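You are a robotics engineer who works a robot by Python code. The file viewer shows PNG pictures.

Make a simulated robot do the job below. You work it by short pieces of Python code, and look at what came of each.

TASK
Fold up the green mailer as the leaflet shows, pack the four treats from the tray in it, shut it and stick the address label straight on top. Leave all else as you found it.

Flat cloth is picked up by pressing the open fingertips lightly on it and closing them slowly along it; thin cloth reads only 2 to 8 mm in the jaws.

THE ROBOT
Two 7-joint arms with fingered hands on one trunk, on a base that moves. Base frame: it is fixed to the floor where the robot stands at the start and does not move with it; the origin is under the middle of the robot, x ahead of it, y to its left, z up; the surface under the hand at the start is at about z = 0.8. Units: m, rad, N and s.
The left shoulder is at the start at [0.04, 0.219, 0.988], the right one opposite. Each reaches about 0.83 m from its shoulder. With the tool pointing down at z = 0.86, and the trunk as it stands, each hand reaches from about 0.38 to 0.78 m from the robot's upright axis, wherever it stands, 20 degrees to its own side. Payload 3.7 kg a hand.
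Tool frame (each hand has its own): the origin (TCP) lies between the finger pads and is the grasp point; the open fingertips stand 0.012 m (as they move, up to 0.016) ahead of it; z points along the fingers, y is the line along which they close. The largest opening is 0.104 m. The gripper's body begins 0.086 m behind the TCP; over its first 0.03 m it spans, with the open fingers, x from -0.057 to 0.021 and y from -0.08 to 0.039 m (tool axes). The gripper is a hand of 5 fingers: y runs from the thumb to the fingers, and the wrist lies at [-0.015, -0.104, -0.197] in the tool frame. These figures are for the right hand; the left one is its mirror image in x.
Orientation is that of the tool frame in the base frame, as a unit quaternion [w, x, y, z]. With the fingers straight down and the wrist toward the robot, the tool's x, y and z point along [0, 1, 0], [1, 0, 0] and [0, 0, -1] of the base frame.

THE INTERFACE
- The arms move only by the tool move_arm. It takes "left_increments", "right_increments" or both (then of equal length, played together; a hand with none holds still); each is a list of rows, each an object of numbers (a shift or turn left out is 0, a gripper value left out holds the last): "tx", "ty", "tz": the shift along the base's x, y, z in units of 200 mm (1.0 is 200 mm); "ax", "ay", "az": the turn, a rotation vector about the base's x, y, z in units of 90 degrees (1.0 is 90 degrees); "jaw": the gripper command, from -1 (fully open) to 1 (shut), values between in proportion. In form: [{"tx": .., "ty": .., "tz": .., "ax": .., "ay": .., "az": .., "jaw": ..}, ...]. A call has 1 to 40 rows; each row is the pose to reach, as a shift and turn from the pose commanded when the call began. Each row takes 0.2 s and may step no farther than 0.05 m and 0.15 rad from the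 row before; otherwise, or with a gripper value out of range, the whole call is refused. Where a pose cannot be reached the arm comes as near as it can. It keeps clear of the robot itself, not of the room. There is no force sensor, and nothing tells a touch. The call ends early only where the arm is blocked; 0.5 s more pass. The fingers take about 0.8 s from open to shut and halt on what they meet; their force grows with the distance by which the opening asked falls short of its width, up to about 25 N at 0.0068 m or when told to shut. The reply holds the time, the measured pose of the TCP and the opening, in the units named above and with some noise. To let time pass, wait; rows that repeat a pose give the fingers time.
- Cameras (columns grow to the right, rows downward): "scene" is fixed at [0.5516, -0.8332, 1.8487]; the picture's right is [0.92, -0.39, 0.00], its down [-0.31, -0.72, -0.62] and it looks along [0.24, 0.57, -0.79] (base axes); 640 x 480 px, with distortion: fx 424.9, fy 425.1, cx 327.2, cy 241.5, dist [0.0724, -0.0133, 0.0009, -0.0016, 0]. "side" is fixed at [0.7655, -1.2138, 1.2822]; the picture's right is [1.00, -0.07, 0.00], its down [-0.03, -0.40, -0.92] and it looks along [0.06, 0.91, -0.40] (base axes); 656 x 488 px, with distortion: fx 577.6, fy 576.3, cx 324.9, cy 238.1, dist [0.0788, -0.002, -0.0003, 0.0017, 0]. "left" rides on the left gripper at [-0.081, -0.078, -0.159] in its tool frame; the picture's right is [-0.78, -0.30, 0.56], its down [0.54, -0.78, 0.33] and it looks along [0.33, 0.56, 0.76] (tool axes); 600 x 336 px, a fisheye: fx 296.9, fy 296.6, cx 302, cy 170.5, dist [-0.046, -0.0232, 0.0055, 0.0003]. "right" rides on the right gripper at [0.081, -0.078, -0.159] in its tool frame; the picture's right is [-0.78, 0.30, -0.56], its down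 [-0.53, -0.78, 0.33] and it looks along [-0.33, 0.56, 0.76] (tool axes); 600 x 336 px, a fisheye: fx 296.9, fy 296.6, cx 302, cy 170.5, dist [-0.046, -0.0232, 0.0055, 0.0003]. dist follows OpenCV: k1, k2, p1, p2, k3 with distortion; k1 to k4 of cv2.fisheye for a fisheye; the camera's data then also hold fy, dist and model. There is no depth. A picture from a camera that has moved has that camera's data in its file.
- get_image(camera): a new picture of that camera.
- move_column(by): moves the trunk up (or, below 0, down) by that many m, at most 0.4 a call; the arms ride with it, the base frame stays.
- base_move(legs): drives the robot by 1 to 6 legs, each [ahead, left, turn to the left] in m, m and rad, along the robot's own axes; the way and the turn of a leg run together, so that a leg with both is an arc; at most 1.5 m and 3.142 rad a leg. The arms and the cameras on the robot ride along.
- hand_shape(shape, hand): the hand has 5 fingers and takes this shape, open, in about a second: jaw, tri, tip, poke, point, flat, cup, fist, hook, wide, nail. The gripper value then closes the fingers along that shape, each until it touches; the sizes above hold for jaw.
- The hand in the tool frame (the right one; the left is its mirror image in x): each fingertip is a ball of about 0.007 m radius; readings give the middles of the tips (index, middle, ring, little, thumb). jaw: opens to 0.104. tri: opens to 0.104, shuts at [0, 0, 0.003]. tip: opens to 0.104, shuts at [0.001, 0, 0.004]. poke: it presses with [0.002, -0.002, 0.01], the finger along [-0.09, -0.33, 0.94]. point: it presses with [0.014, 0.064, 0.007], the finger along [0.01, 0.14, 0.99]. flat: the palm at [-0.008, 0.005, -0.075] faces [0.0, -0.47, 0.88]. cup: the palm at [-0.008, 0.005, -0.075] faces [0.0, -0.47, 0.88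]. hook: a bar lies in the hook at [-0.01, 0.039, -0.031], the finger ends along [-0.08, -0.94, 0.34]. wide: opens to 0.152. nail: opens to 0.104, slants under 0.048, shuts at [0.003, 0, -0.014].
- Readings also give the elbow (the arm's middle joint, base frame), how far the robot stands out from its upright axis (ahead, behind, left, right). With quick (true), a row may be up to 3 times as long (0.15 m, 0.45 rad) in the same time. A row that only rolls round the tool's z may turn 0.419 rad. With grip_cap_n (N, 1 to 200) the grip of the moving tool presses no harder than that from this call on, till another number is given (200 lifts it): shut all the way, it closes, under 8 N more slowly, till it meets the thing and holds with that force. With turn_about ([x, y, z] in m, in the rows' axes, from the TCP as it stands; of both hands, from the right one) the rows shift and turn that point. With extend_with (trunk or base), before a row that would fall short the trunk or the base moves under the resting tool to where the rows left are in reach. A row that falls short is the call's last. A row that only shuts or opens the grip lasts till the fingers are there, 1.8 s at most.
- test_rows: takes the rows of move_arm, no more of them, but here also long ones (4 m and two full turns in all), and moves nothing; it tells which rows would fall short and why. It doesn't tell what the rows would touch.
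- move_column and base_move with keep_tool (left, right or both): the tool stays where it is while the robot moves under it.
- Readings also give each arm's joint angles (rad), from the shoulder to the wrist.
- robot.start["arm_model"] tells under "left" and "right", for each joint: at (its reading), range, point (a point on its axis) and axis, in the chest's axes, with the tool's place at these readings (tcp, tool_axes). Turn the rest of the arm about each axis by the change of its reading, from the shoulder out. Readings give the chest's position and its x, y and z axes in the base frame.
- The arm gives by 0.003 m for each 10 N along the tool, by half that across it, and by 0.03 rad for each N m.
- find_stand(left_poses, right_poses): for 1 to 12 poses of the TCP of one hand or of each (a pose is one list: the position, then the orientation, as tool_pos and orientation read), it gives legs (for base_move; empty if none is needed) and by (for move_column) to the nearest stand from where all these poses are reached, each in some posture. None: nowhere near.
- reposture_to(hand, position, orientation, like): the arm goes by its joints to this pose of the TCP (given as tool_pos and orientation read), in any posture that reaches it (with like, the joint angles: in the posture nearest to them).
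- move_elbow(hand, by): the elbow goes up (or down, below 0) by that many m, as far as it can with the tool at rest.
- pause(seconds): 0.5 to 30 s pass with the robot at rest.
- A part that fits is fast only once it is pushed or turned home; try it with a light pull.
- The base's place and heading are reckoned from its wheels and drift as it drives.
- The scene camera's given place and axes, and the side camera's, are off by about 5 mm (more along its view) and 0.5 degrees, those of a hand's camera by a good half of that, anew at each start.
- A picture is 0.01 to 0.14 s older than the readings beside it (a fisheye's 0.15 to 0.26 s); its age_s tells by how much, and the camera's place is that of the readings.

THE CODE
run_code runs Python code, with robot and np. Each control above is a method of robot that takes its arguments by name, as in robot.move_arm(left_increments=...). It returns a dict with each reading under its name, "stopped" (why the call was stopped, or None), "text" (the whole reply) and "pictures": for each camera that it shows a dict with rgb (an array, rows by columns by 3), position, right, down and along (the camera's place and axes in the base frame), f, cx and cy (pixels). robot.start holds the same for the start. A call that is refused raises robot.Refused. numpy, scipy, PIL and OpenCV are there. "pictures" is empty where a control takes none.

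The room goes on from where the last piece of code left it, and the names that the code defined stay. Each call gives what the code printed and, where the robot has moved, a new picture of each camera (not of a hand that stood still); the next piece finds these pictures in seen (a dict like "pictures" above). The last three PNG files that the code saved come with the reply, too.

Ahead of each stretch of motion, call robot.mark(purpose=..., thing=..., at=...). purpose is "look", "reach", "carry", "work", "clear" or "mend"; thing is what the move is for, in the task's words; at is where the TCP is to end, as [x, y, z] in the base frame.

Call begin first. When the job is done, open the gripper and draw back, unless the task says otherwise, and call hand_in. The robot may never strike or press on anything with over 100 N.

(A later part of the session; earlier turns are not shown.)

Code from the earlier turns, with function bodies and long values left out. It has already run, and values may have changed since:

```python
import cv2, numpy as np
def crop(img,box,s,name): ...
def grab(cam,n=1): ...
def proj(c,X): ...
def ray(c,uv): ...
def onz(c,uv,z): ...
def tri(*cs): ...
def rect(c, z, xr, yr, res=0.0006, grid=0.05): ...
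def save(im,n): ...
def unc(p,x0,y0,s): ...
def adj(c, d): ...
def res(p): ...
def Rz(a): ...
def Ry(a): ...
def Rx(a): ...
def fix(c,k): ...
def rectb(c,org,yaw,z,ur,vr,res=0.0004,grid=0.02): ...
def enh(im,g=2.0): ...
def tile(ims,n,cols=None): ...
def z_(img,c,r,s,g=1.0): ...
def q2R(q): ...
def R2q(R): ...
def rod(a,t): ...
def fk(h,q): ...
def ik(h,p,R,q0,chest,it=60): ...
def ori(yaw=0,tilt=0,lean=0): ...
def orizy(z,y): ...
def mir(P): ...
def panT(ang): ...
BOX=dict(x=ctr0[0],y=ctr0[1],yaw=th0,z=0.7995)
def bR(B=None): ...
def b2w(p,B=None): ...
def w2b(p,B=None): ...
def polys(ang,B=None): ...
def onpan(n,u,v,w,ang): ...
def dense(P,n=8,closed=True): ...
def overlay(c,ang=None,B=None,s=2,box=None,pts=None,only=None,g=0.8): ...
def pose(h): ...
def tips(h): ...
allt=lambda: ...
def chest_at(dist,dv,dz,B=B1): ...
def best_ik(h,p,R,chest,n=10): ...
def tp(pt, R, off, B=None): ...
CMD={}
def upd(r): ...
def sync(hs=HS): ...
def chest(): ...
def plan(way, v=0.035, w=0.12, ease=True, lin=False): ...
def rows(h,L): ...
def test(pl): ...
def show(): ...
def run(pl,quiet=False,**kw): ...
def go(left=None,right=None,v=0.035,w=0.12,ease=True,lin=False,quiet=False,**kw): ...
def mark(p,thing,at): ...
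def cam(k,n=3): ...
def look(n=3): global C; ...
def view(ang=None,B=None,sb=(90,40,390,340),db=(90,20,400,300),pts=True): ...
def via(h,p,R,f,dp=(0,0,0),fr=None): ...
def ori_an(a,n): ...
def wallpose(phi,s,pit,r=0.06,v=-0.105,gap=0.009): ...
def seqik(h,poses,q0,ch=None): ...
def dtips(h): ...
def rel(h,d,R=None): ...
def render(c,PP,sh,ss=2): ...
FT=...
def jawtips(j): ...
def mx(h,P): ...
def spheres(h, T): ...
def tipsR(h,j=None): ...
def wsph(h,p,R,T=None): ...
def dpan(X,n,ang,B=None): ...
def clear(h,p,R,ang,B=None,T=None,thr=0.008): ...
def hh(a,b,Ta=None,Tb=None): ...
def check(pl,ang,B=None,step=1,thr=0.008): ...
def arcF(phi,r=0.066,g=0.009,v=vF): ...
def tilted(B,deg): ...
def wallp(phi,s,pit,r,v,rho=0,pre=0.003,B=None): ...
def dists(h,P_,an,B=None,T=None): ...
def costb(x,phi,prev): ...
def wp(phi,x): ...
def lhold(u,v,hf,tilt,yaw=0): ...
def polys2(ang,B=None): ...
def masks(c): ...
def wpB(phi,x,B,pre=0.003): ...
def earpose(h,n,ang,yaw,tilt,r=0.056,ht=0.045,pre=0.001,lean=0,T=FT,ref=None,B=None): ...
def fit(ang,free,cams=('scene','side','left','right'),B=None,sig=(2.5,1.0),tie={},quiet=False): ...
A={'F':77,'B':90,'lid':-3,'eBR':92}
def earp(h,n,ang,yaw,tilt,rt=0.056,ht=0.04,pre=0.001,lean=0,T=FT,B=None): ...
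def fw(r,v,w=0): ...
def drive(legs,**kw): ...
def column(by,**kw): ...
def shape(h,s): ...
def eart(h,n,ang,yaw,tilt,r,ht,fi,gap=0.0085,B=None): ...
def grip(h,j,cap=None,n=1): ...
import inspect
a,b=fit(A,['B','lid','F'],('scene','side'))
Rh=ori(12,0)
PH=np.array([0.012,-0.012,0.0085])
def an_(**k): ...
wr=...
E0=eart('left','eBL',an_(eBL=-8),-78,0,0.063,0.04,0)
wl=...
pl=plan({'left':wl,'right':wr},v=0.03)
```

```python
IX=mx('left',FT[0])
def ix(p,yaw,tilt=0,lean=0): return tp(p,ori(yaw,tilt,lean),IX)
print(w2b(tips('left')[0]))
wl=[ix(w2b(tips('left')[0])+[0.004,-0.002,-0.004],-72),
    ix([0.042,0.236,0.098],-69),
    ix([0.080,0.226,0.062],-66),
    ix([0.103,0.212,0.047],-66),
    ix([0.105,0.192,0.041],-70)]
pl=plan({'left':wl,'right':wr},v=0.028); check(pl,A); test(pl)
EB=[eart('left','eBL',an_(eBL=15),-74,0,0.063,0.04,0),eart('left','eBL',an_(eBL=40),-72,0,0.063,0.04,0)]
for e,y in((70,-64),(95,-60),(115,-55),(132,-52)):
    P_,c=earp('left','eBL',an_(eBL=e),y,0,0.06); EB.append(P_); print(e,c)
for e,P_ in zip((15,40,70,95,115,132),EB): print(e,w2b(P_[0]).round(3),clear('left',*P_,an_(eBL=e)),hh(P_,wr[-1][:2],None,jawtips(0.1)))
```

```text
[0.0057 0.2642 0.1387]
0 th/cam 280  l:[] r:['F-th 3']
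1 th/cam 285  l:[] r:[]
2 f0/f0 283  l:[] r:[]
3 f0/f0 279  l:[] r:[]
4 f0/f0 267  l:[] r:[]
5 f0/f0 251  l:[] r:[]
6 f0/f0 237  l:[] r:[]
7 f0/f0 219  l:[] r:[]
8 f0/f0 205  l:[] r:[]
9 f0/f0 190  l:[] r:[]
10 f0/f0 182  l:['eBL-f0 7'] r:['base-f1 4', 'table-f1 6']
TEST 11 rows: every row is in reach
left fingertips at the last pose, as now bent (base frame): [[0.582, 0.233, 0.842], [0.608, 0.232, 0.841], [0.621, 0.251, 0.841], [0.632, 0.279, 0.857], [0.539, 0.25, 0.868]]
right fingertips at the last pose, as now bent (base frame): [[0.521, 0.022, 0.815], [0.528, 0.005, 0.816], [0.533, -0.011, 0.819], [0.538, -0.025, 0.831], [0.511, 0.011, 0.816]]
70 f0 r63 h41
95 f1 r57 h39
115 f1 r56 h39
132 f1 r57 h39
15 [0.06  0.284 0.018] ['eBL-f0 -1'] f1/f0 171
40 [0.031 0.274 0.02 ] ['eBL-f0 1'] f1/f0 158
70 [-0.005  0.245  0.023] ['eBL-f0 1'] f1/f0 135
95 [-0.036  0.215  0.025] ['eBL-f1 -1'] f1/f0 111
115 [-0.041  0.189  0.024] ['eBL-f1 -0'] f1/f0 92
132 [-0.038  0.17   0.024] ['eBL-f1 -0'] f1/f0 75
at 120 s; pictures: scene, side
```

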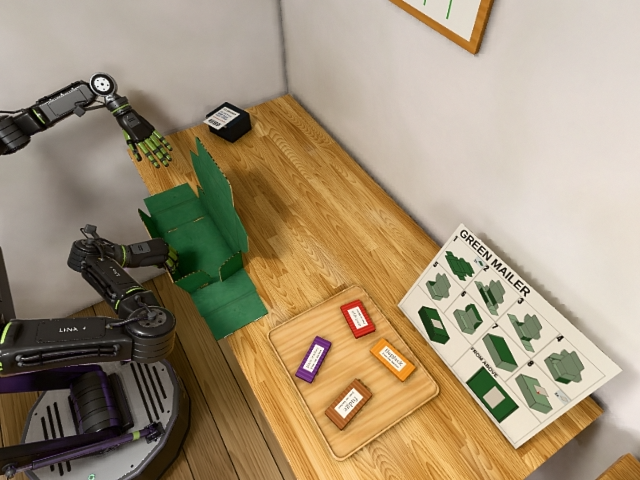

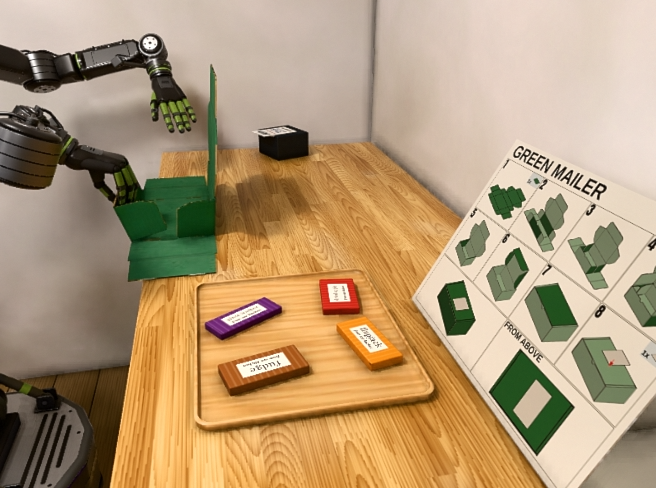

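```python
for PHt,yw in (([0.012,-0.012,0.0085],12),([0.012,0.012,0.0085],12),([0.012,0.025,0.0085],20)):
    H=tp(PHt,ori(yw,0),[0,0,0]); print(PHt,clear('right',*H,an_(eBL=132,eFL=130),None,jawtips(0.1),0.02))
    print(' B',[hh(P_,H,None,jawtips(0.1)) for P_ in EB[-2:]])
    EF=[]
    for e,y,t in ((-3,-62,18),(25,-66,17),(55,-76,14),(80,-84,8),(103,-92,3),(130,-97,0)):
        P_,c=earp('left','eFL',an_(eFL=e),y,t,0.06); EF.append(P_)
        if yw==20: print(e,c,w2b(P_[0]).round(3),clear('left',*P_,an_(eFL=e,eBL=85)))
    print(' F',[hh(P_,H,None,jawtips(0.1)) for P_ in EF[-3:]])
```

```text
[0.012, -0.012, 0.0085] ['base-f1 -4', 'B-f1 10', 'table-f1 -2']
 B ['f1/f0 91', 'f1/f0 75']
 F ['f1/cam 131', 'f1/th 114', 'f1/th 77']
[0.012, 0.012, 0.0085] ['base-f1 -4', 'B-f1 10', 'table-f1 -2']
 B ['f1/f0 68', 'f1/f0 51']
 F ['f1/th 116', 'f1/th 91', 'f1/th 54']
[0.012, 0.025, 0.0085] ['base-f1 -4', 'B-f2 9', 'table-f1 -2']
 B ['f1/f0 50', 'f1/f0 33']
-3 f2 r61 h35 [-0.17   0.247 -0.022] ['eFL-f2 1']
25 f2 r63 h35 [-0.136  0.252 -0.013] ['eFL-f2 2']
55 f1 r62 h36 [-0.081  0.261  0.004] ['eFL-f1 0']
80 f1 r63 h36 [-0.054  0.245  0.018] ['eFL-f1 -0']
103 f1 r63 h35 [-0.037  0.224  0.027] ['eFL-f1 -0']
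130 f0 r57 h45 [-0.024  0.189  0.034] ['eBL-f3 3', 'eFL-f0 1']
 F ['f1/palm 105', 'f2/palm 81', 'f1/th 46']
at 120 s; pictures: none, as the robot has not moved
```

```python
Rh=ori(12,0); PH=np.array([0.006,0.010,0.0085])
mark('reach','green mailer: hold its floor, reach behind the back-left ear',b2w(PH))
grip('right',0.25,200)
wr=[tp([-0.0975,-0.042,0.075],ori(0,13),[0,0,0])+(0.15,),
    tp([-0.100,-0.040,0.103],ori(2,11),[0,0,0])+(0.1,),
    tp([-0.04,-0.012,0.106],ori(8,4),[0,0,0])+(0.1,),
    tp(PH+[-0.004,0,0.045],Rh,[0,0,0])+(0.1,),
    tp(PH+[0,0,0.003],Rh,[0,0,0])+(0.1,)]
pl=plan({'left':wl,'right':wr},v=0.028); check(pl,A,step=2); run(pl)
look(2); view(A); dtips('right')
```

```text
right gap 0.0385
0 th/cam 283  l:[] r:[]
2 f0/f0 277  l:[] r:[]
4 f0/f0 242  l:[] r:[]
6 f0/f0 201  l:[] r:[]
8 f0/f0 169  l:[] r:[]
9 f0/f0 162  l:['eBL-f0 7'] r:['base-f1 -1', 'table-f1 1']
left box [ 83.1019 283.711   18.6   ] err mm [ 0.4966 -1.9798  0.2   ] rot [ 0.13 -0.1  -0.04] gap 0.0001 q [ 1.01  0.63 -0.71  0.78  1.53 -1.39 -1.33] elbowT [-0.346  0.249  0.23 ]
right box [ 6.9812  9.737  13.1   ] err mm [ 0.9812 -0.263   1.6   ] rot [-0.08  0.08 -0.12] gap 0.0449 q [ 1.22  0.22 -1.6   1.57  0.6  -1.24  1.3 ] elbowT [-0.279 -0.417  0.252]
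t 124.0 chest [0.016, -0.0879, 1.1591]
right tip shifts mm
 [[-5.4, -65.2, 28.1], [-1.2, -73.0, 20.0], [5.0, -64.0, 21.4], [12.6, -41.1, 24.0], [-39.7, -87.7, 50.3]] 
 tips box mm [[35.8, 22.8, 9.6], [38.3, 4.5, 8.5], [43.4, -11.2, 13.0], [48.0, -24.8, 25.9], [-23.1, 3.5, 10.0]]
at 124 s; pictures: scene, right, left, side, a.png, b.png
```

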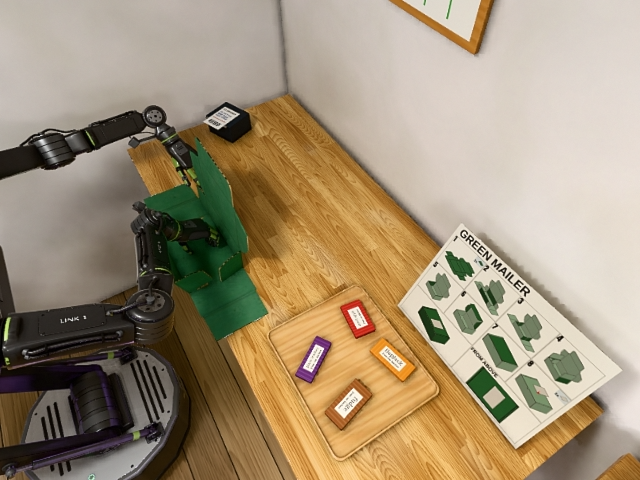

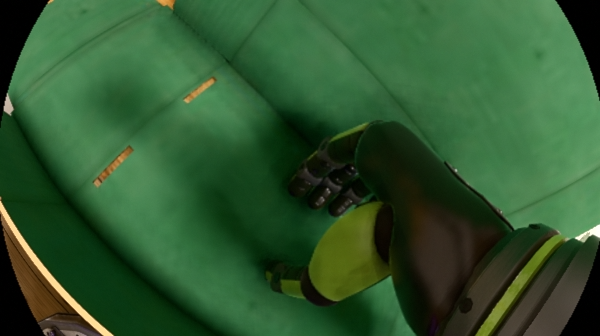

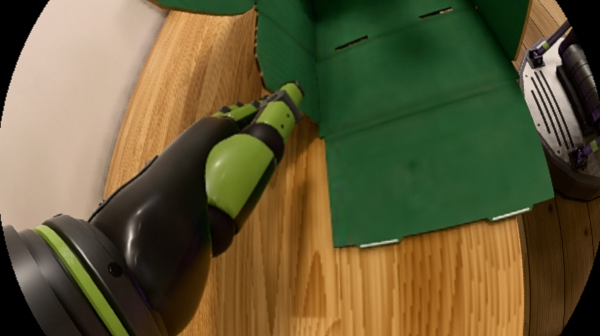

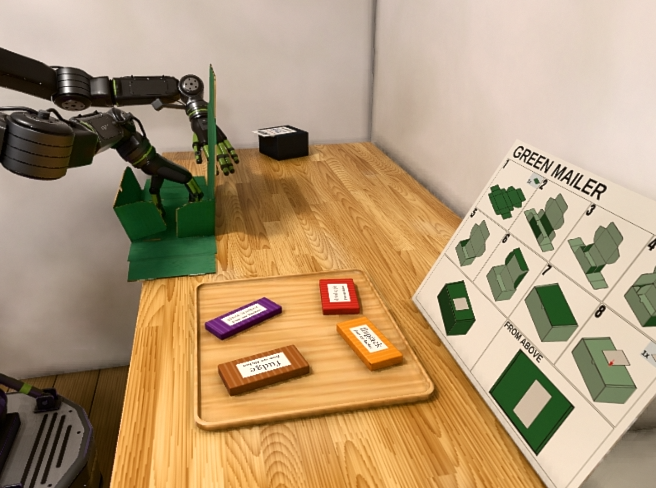

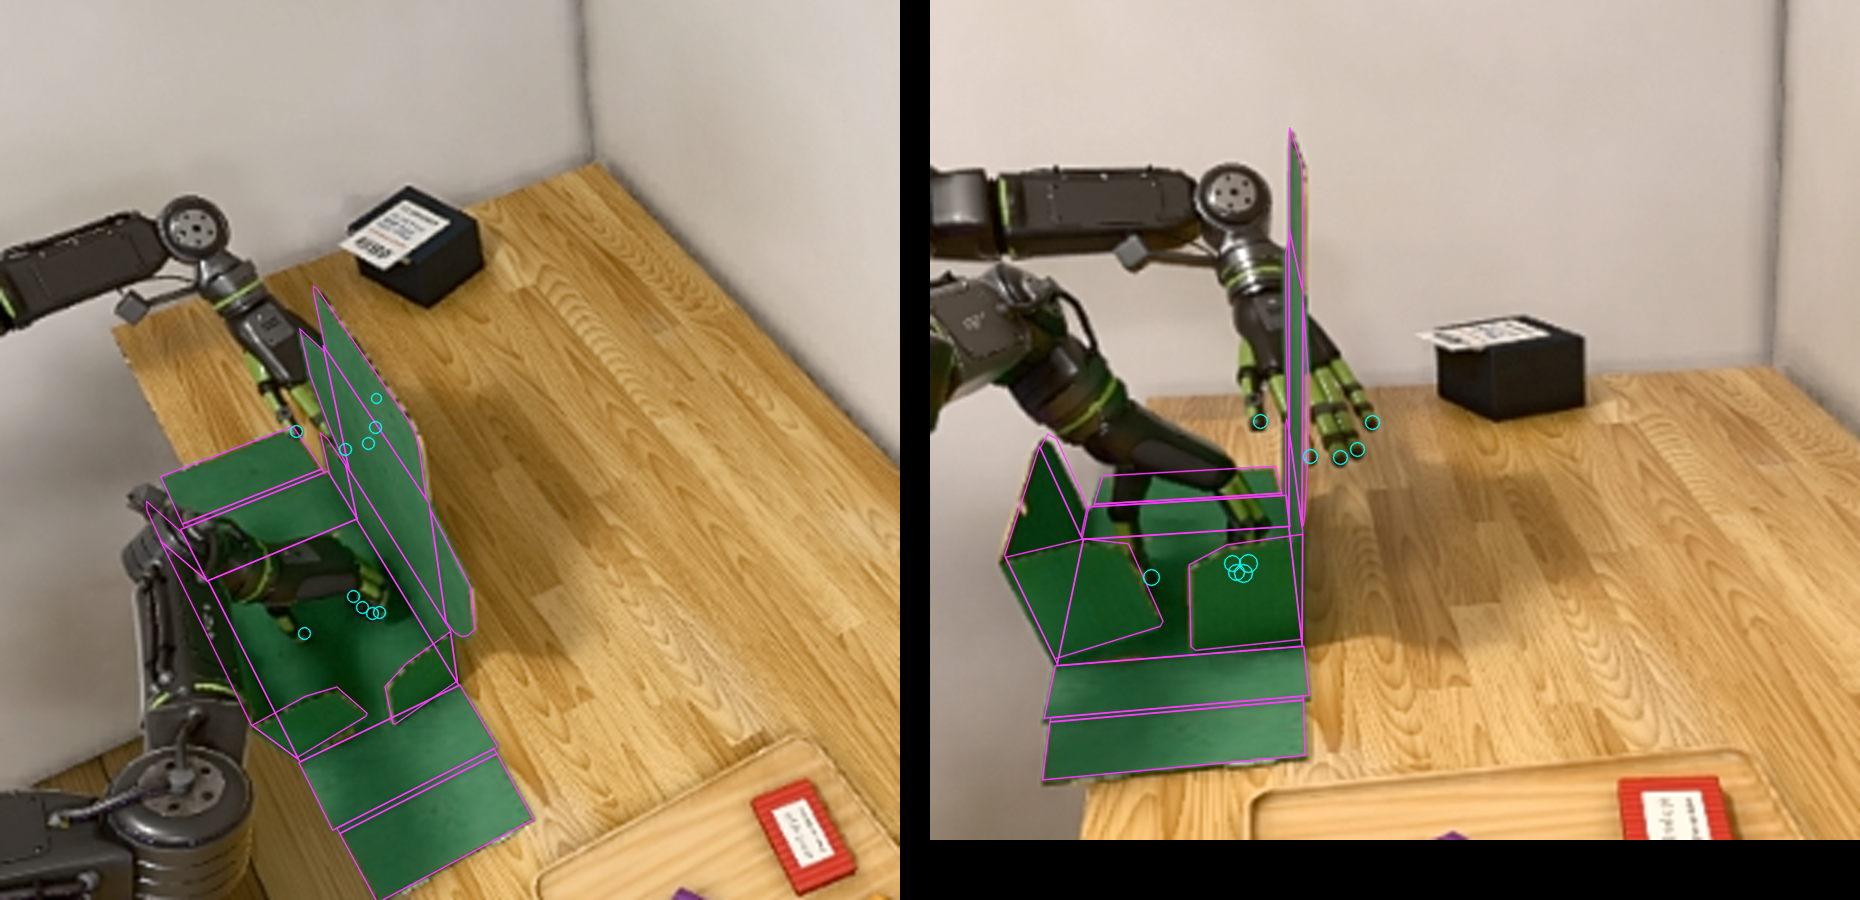

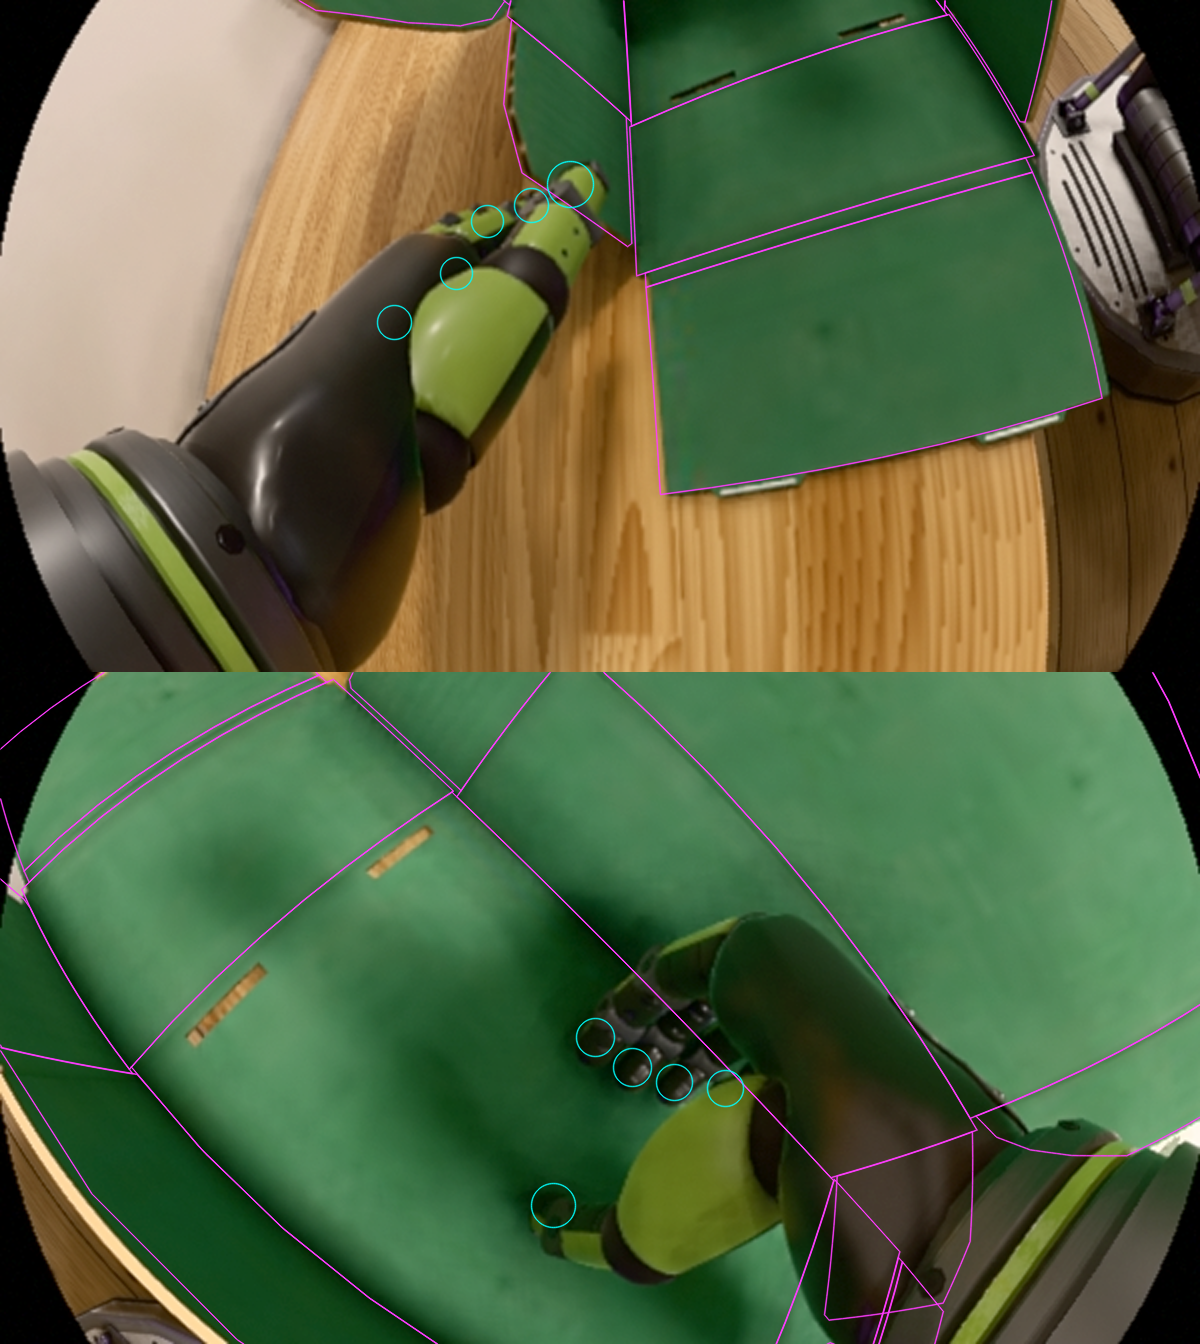

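```python
mark('work','back-left ear of the green mailer',EB[-1][0])
H=tp(PH,Rh,[0,0,0])
go(left=[ix([0.100,0.190,0.041],-71)],right=[H],quiet=True,v=0.01)
pl=plan({'left':EB},v=0.022,w=0.1); run(pl)
look(2); a,b=fit(an_(eBL=128),['u','v','yaw','eBL','B'],('scene','side','right')); view(a,b); dtips('left')
```

```text
left box [-38.9153 168.3314  24.1   ] err mm [-1.1788 -1.6973  0.2922] rot [-0.22 -0.06  0.28] gap 0.0001 q [ 0.59  0.91 -0.71  1.83  1.23 -1.07 -0.3 ] elbowT [-0.452  0.312  0.197]
right box [ 5.4531  9.6658 14.3   ] err mm [-0.5469 -0.3342  5.8   ] rot [ 0.09 -0.4  -0.12] gap 0.0466 q [ 1.22  0.22 -1.6   1.56  0.6  -1.24  1.3 ] elbowT [-0.281 -0.416  0.248]
t 127.2 chest [0.0149, -0.0883, 1.159]
cost 103 {'eBL': '144.1(7)', 'B': '91.4(0)'} T mm [-111.6 -107.4    0. ] yaw 0.41 pitch 0.0 roll 0.0
left tip shifts mm
 [[-6.4, 92.0, -30.1], [0.1, 100.9, -22.7], [5.1, 89.9, -20.9], [13.0, 66.2, -23.6], [-40.5, 71.4, -51.2]] 
 tips box mm [[11.6, 85.7, 49.9], [34.8, 93.0, 43.4], [45.1, 113.9, 44.4], [51.3, 143.9, 60.8], [-34.6, 99.7, 71.6]]
at 127 s; pictures: scene, left, side, a.png, b.png
```

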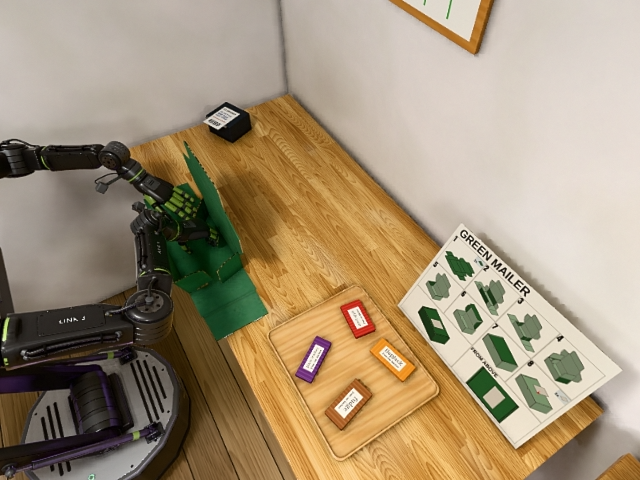

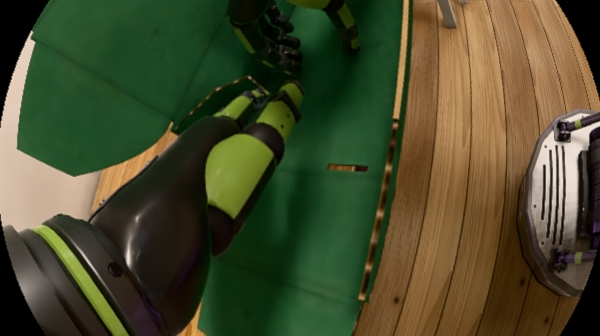

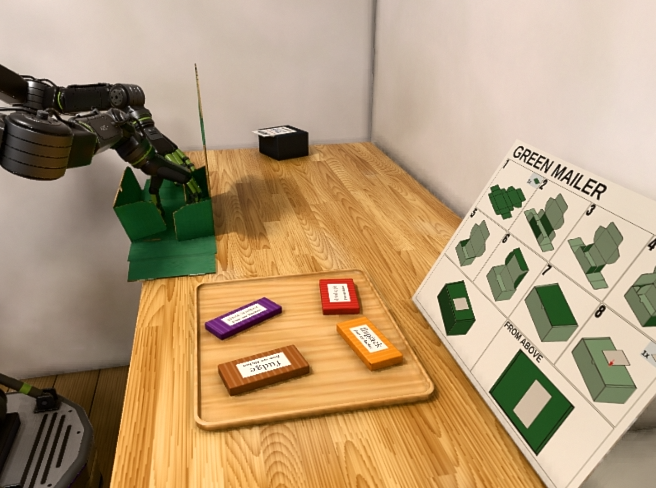

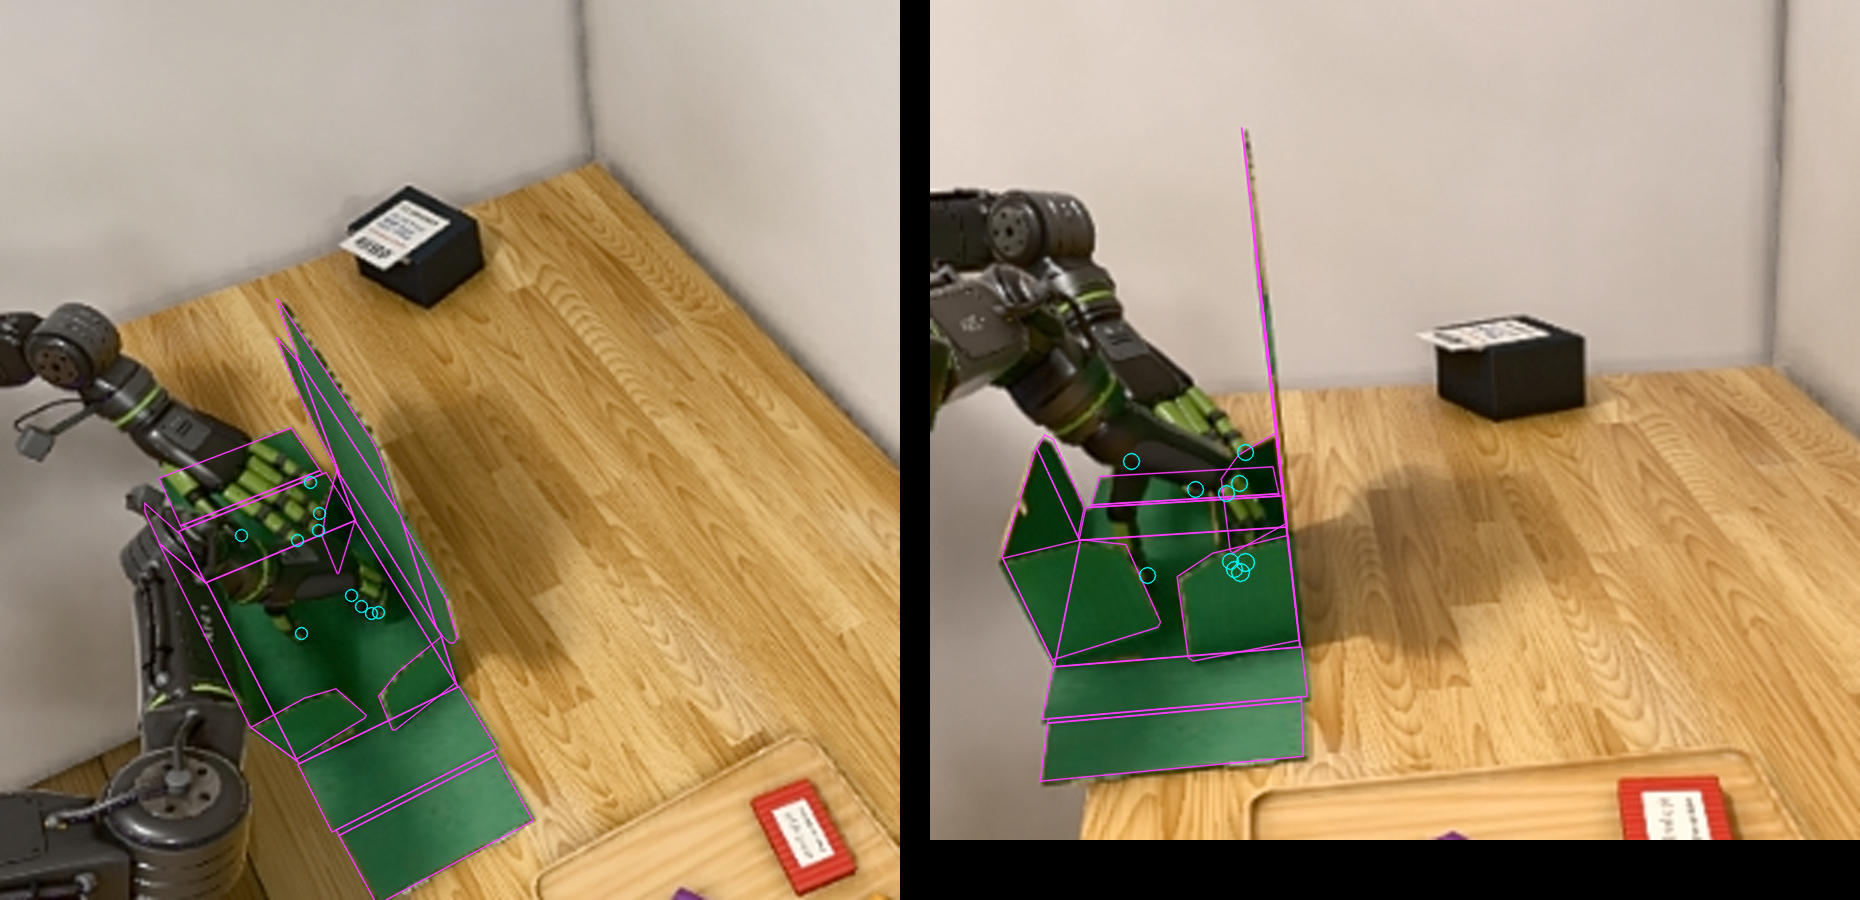

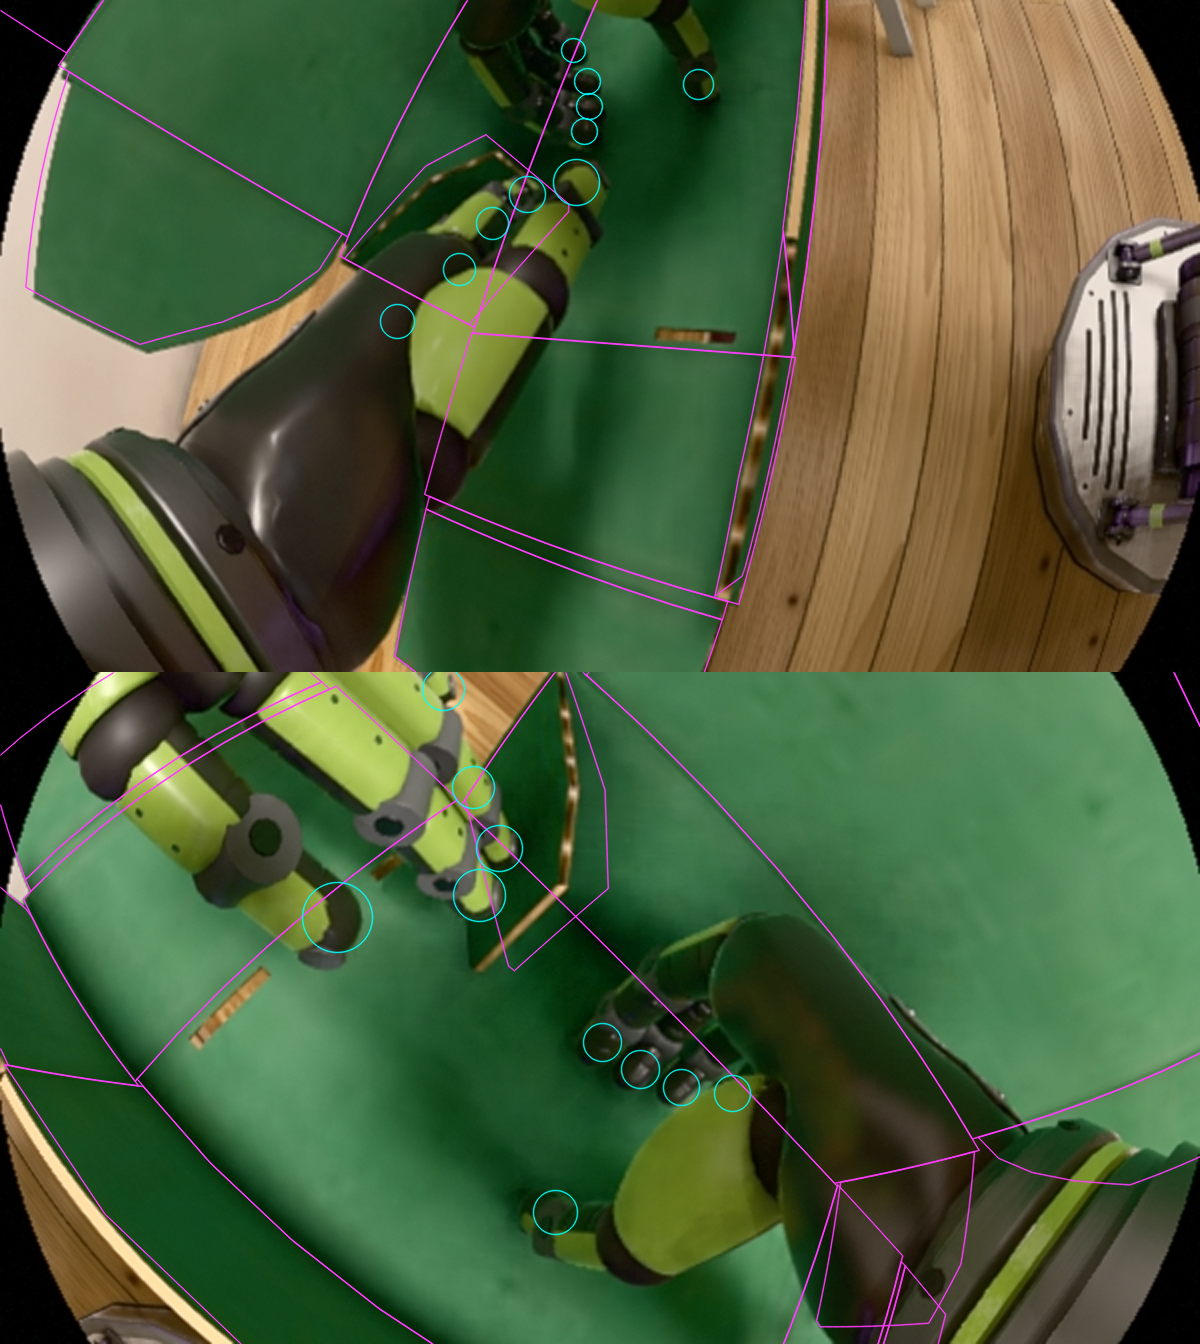

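```python
EF=[]
for e,y,t in ((-8,-62,18),(25,-66,17),(55,-76,14),(80,-84,8),(103,-92,3),(128,-97,0)):
    P_,c=earp('left','eFL',an_(eFL=e),y,t,0.06); EF.append(P_)
def tipof(P_,off): return w2b(P_[0]+P_[1]@off)
print([tipof(EF[0],mx('left',t)).round(3) for t in FT])
wl=[ix([-0.005,0.135,0.062],-58),
    ix([-0.06,0.165,0.108],-60,6),
    ix([-0.135,0.172,0.112],-62,14),
    (b2w(w2b(EF[0][0])+[-0.022,0.002,0.035]),EF[0][1]),
    (b2w(w2b(EF[0][0])+[-0.003,0,0.002]),EF[0][1])]
pl=plan({'left':wl},v=0.032); check(pl,lambda s:an_(eBL=128-45*min(1,s*6)))
```

```text
[array([-0.145,  0.168,  0.027]), array([-0.12 ,  0.168,  0.027]), array([-0.106,  0.186,  0.029]), array([-0.098,  0.22 ,  0.034]), array([-0.192,  0.194,  0.038])]
0 f0/palm 68  l:[]
1 f0/palm 91  l:[]
2 th/cam 91  l:['eBL-f1 7']
3 th/cam 86  l:[]
4 f0/cam 80  l:[]
5 f0/cam 80  l:[]
6 f1/cam 86  l:[]
7 f1/cam 100  l:[]
8 f1/cam 122  l:[]
9 f1/cam 138  l:[]
10 f1/cam 145  l:[]
at 127 s; pictures: none, as the robot has not moved
```

```python
mark('reach','front-left ear of the green mailer',EF[0][0])
run(pl)
look(2); a,b=fit(an_(eBL=90),['u','v','yaw','eBL','B','F'],('scene','side','right','left')); view(a,b)
```

```text
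left box [-178.4542  243.8501  -19.9   ] err mm [-0.3087 -3.2213  2.0568] rot [-0.16 -0.11  0.09] gap 0.0001 q [ 0.15  1.5  -0.9   1.93  2.69 -0.43 -1.84] elbowT [-0.56   0.385  0.321]
right box [ 5.4143 10.0763 14.    ] err mm [-0.5857  0.0763  5.5   ] rot [ 0.   -0.16 -0.02] gap 0.0472 q [ 1.22  0.21 -1.6   1.56  0.6  -1.24  1.3 ] elbowT [-0.281 -0.416  0.248]
t 129.9 chest [0.0131, -0.0867, 1.1588]
cost 106 {'eBL': '92.4(1)', 'B': '86.4(0)', 'F': '71.7(0)'} T mm [-110.1 -107.1    0. ] yaw 0.21 pitch 0.0 roll 0.0
at 130 s; pictures: scene, left, side, a.png, b.png
```

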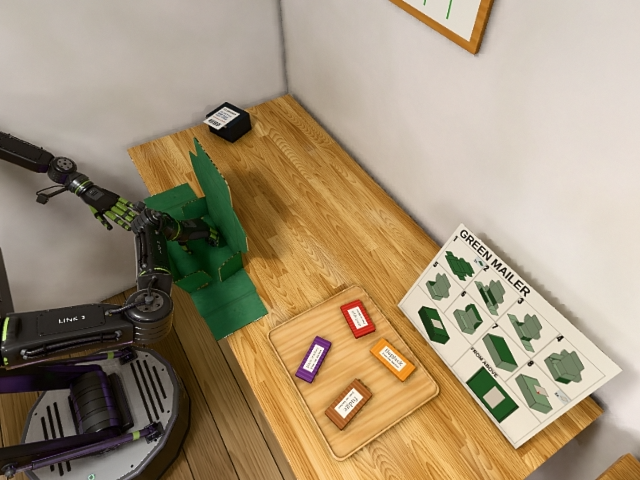

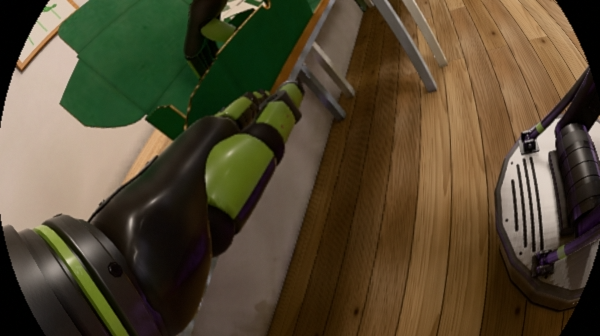

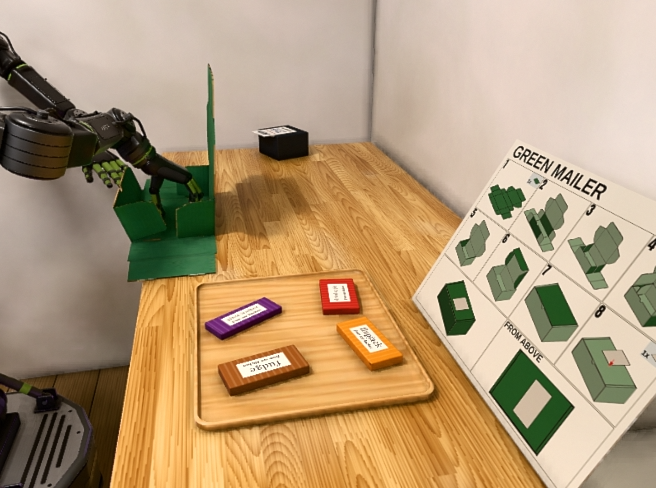

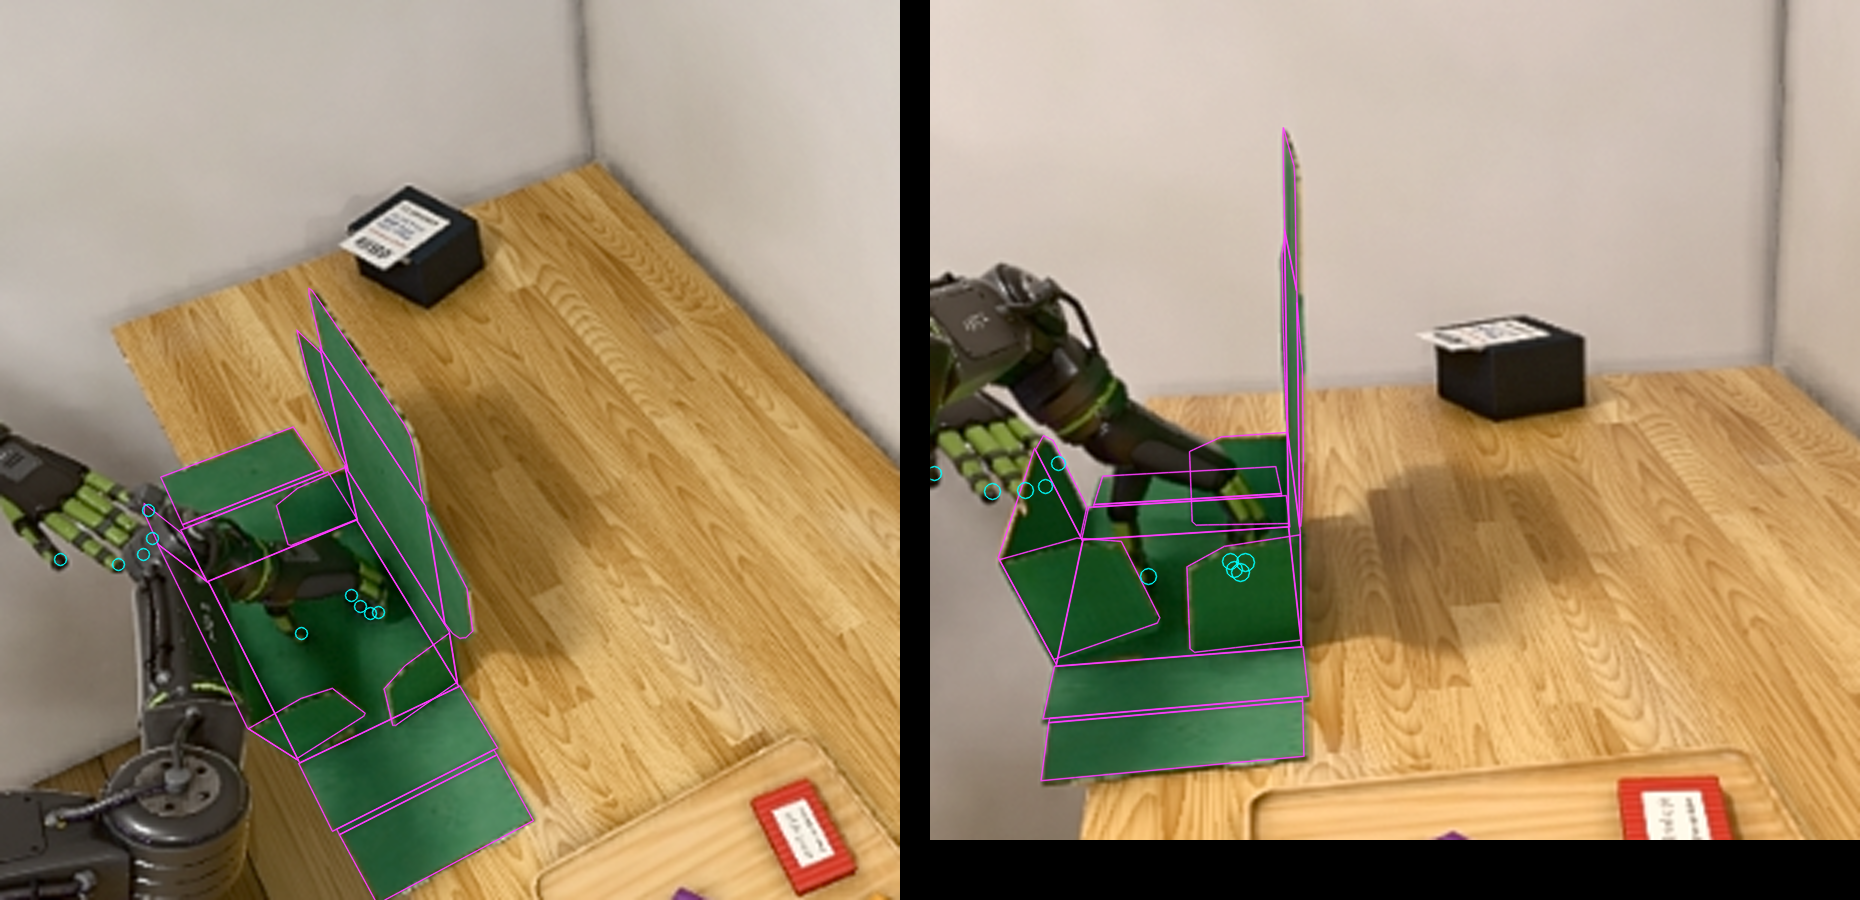

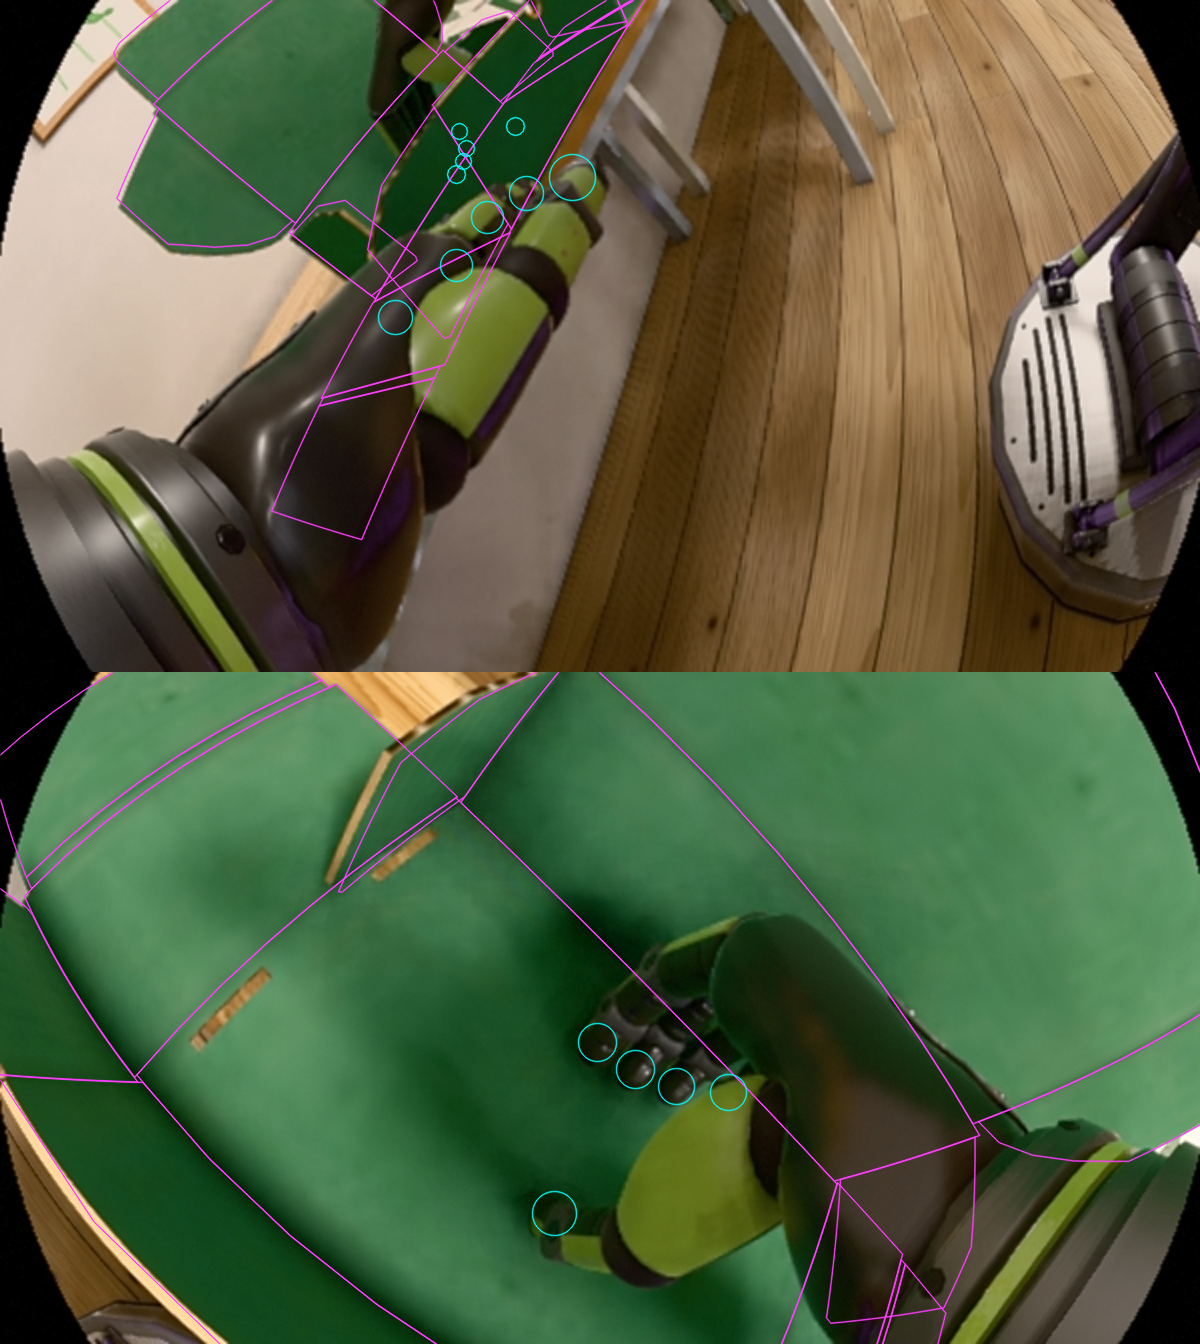

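```python
A.update(eBL=87,B=86,F=73)
pl=plan({'left':EF[1:]},v=0.024,w=0.1); test(pl)
mark('work','front-left ear of the green mailer',EF[-1][0])
run(pl)
look(2); view(an_(eFL=128)); print((w2b(tips('left'))*1000).round(0))
```

```text
TEST 11 rows: every row is in reach
left fingertips at the last pose, as now bent (base frame): [[0.448, 0.113, 0.86], [0.471, 0.104, 0.855], [0.492, 0.115, 0.856], [0.514, 0.136, 0.872], [0.419, 0.151, 0.883]]
left box [-23.0095 188.4705  35.1   ] err mm [-0.1008 -1.8524  1.1681] rot [-0.26 -0.2  -0.15] gap 0.0961 q [ 1.    0.83 -1.07  1.38  1.82 -1.36 -1.32] elbowT [-0.378  0.296  0.243]
right box [ 5.1866  9.9086 14.5   ] err mm [-0.8134 -0.0914  6.    ] rot [ 0.   -0.16 -0.12] gap 0.0462 q [ 1.22  0.21 -1.6   1.56  0.6  -1.24  1.3 ] elbowT [-0.282 -0.415  0.248]
t 132.6 chest [0.016, -0.0868, 1.1599]
[[-47.  96.  60.]
 [-25.  82.  55.]
 [ -3.  93.  54.]
 [ 22. 107.  72.]
 [-69. 137.  82.]]
at 133 s; pictures: scene, right, left, side, a.png, b.png
```

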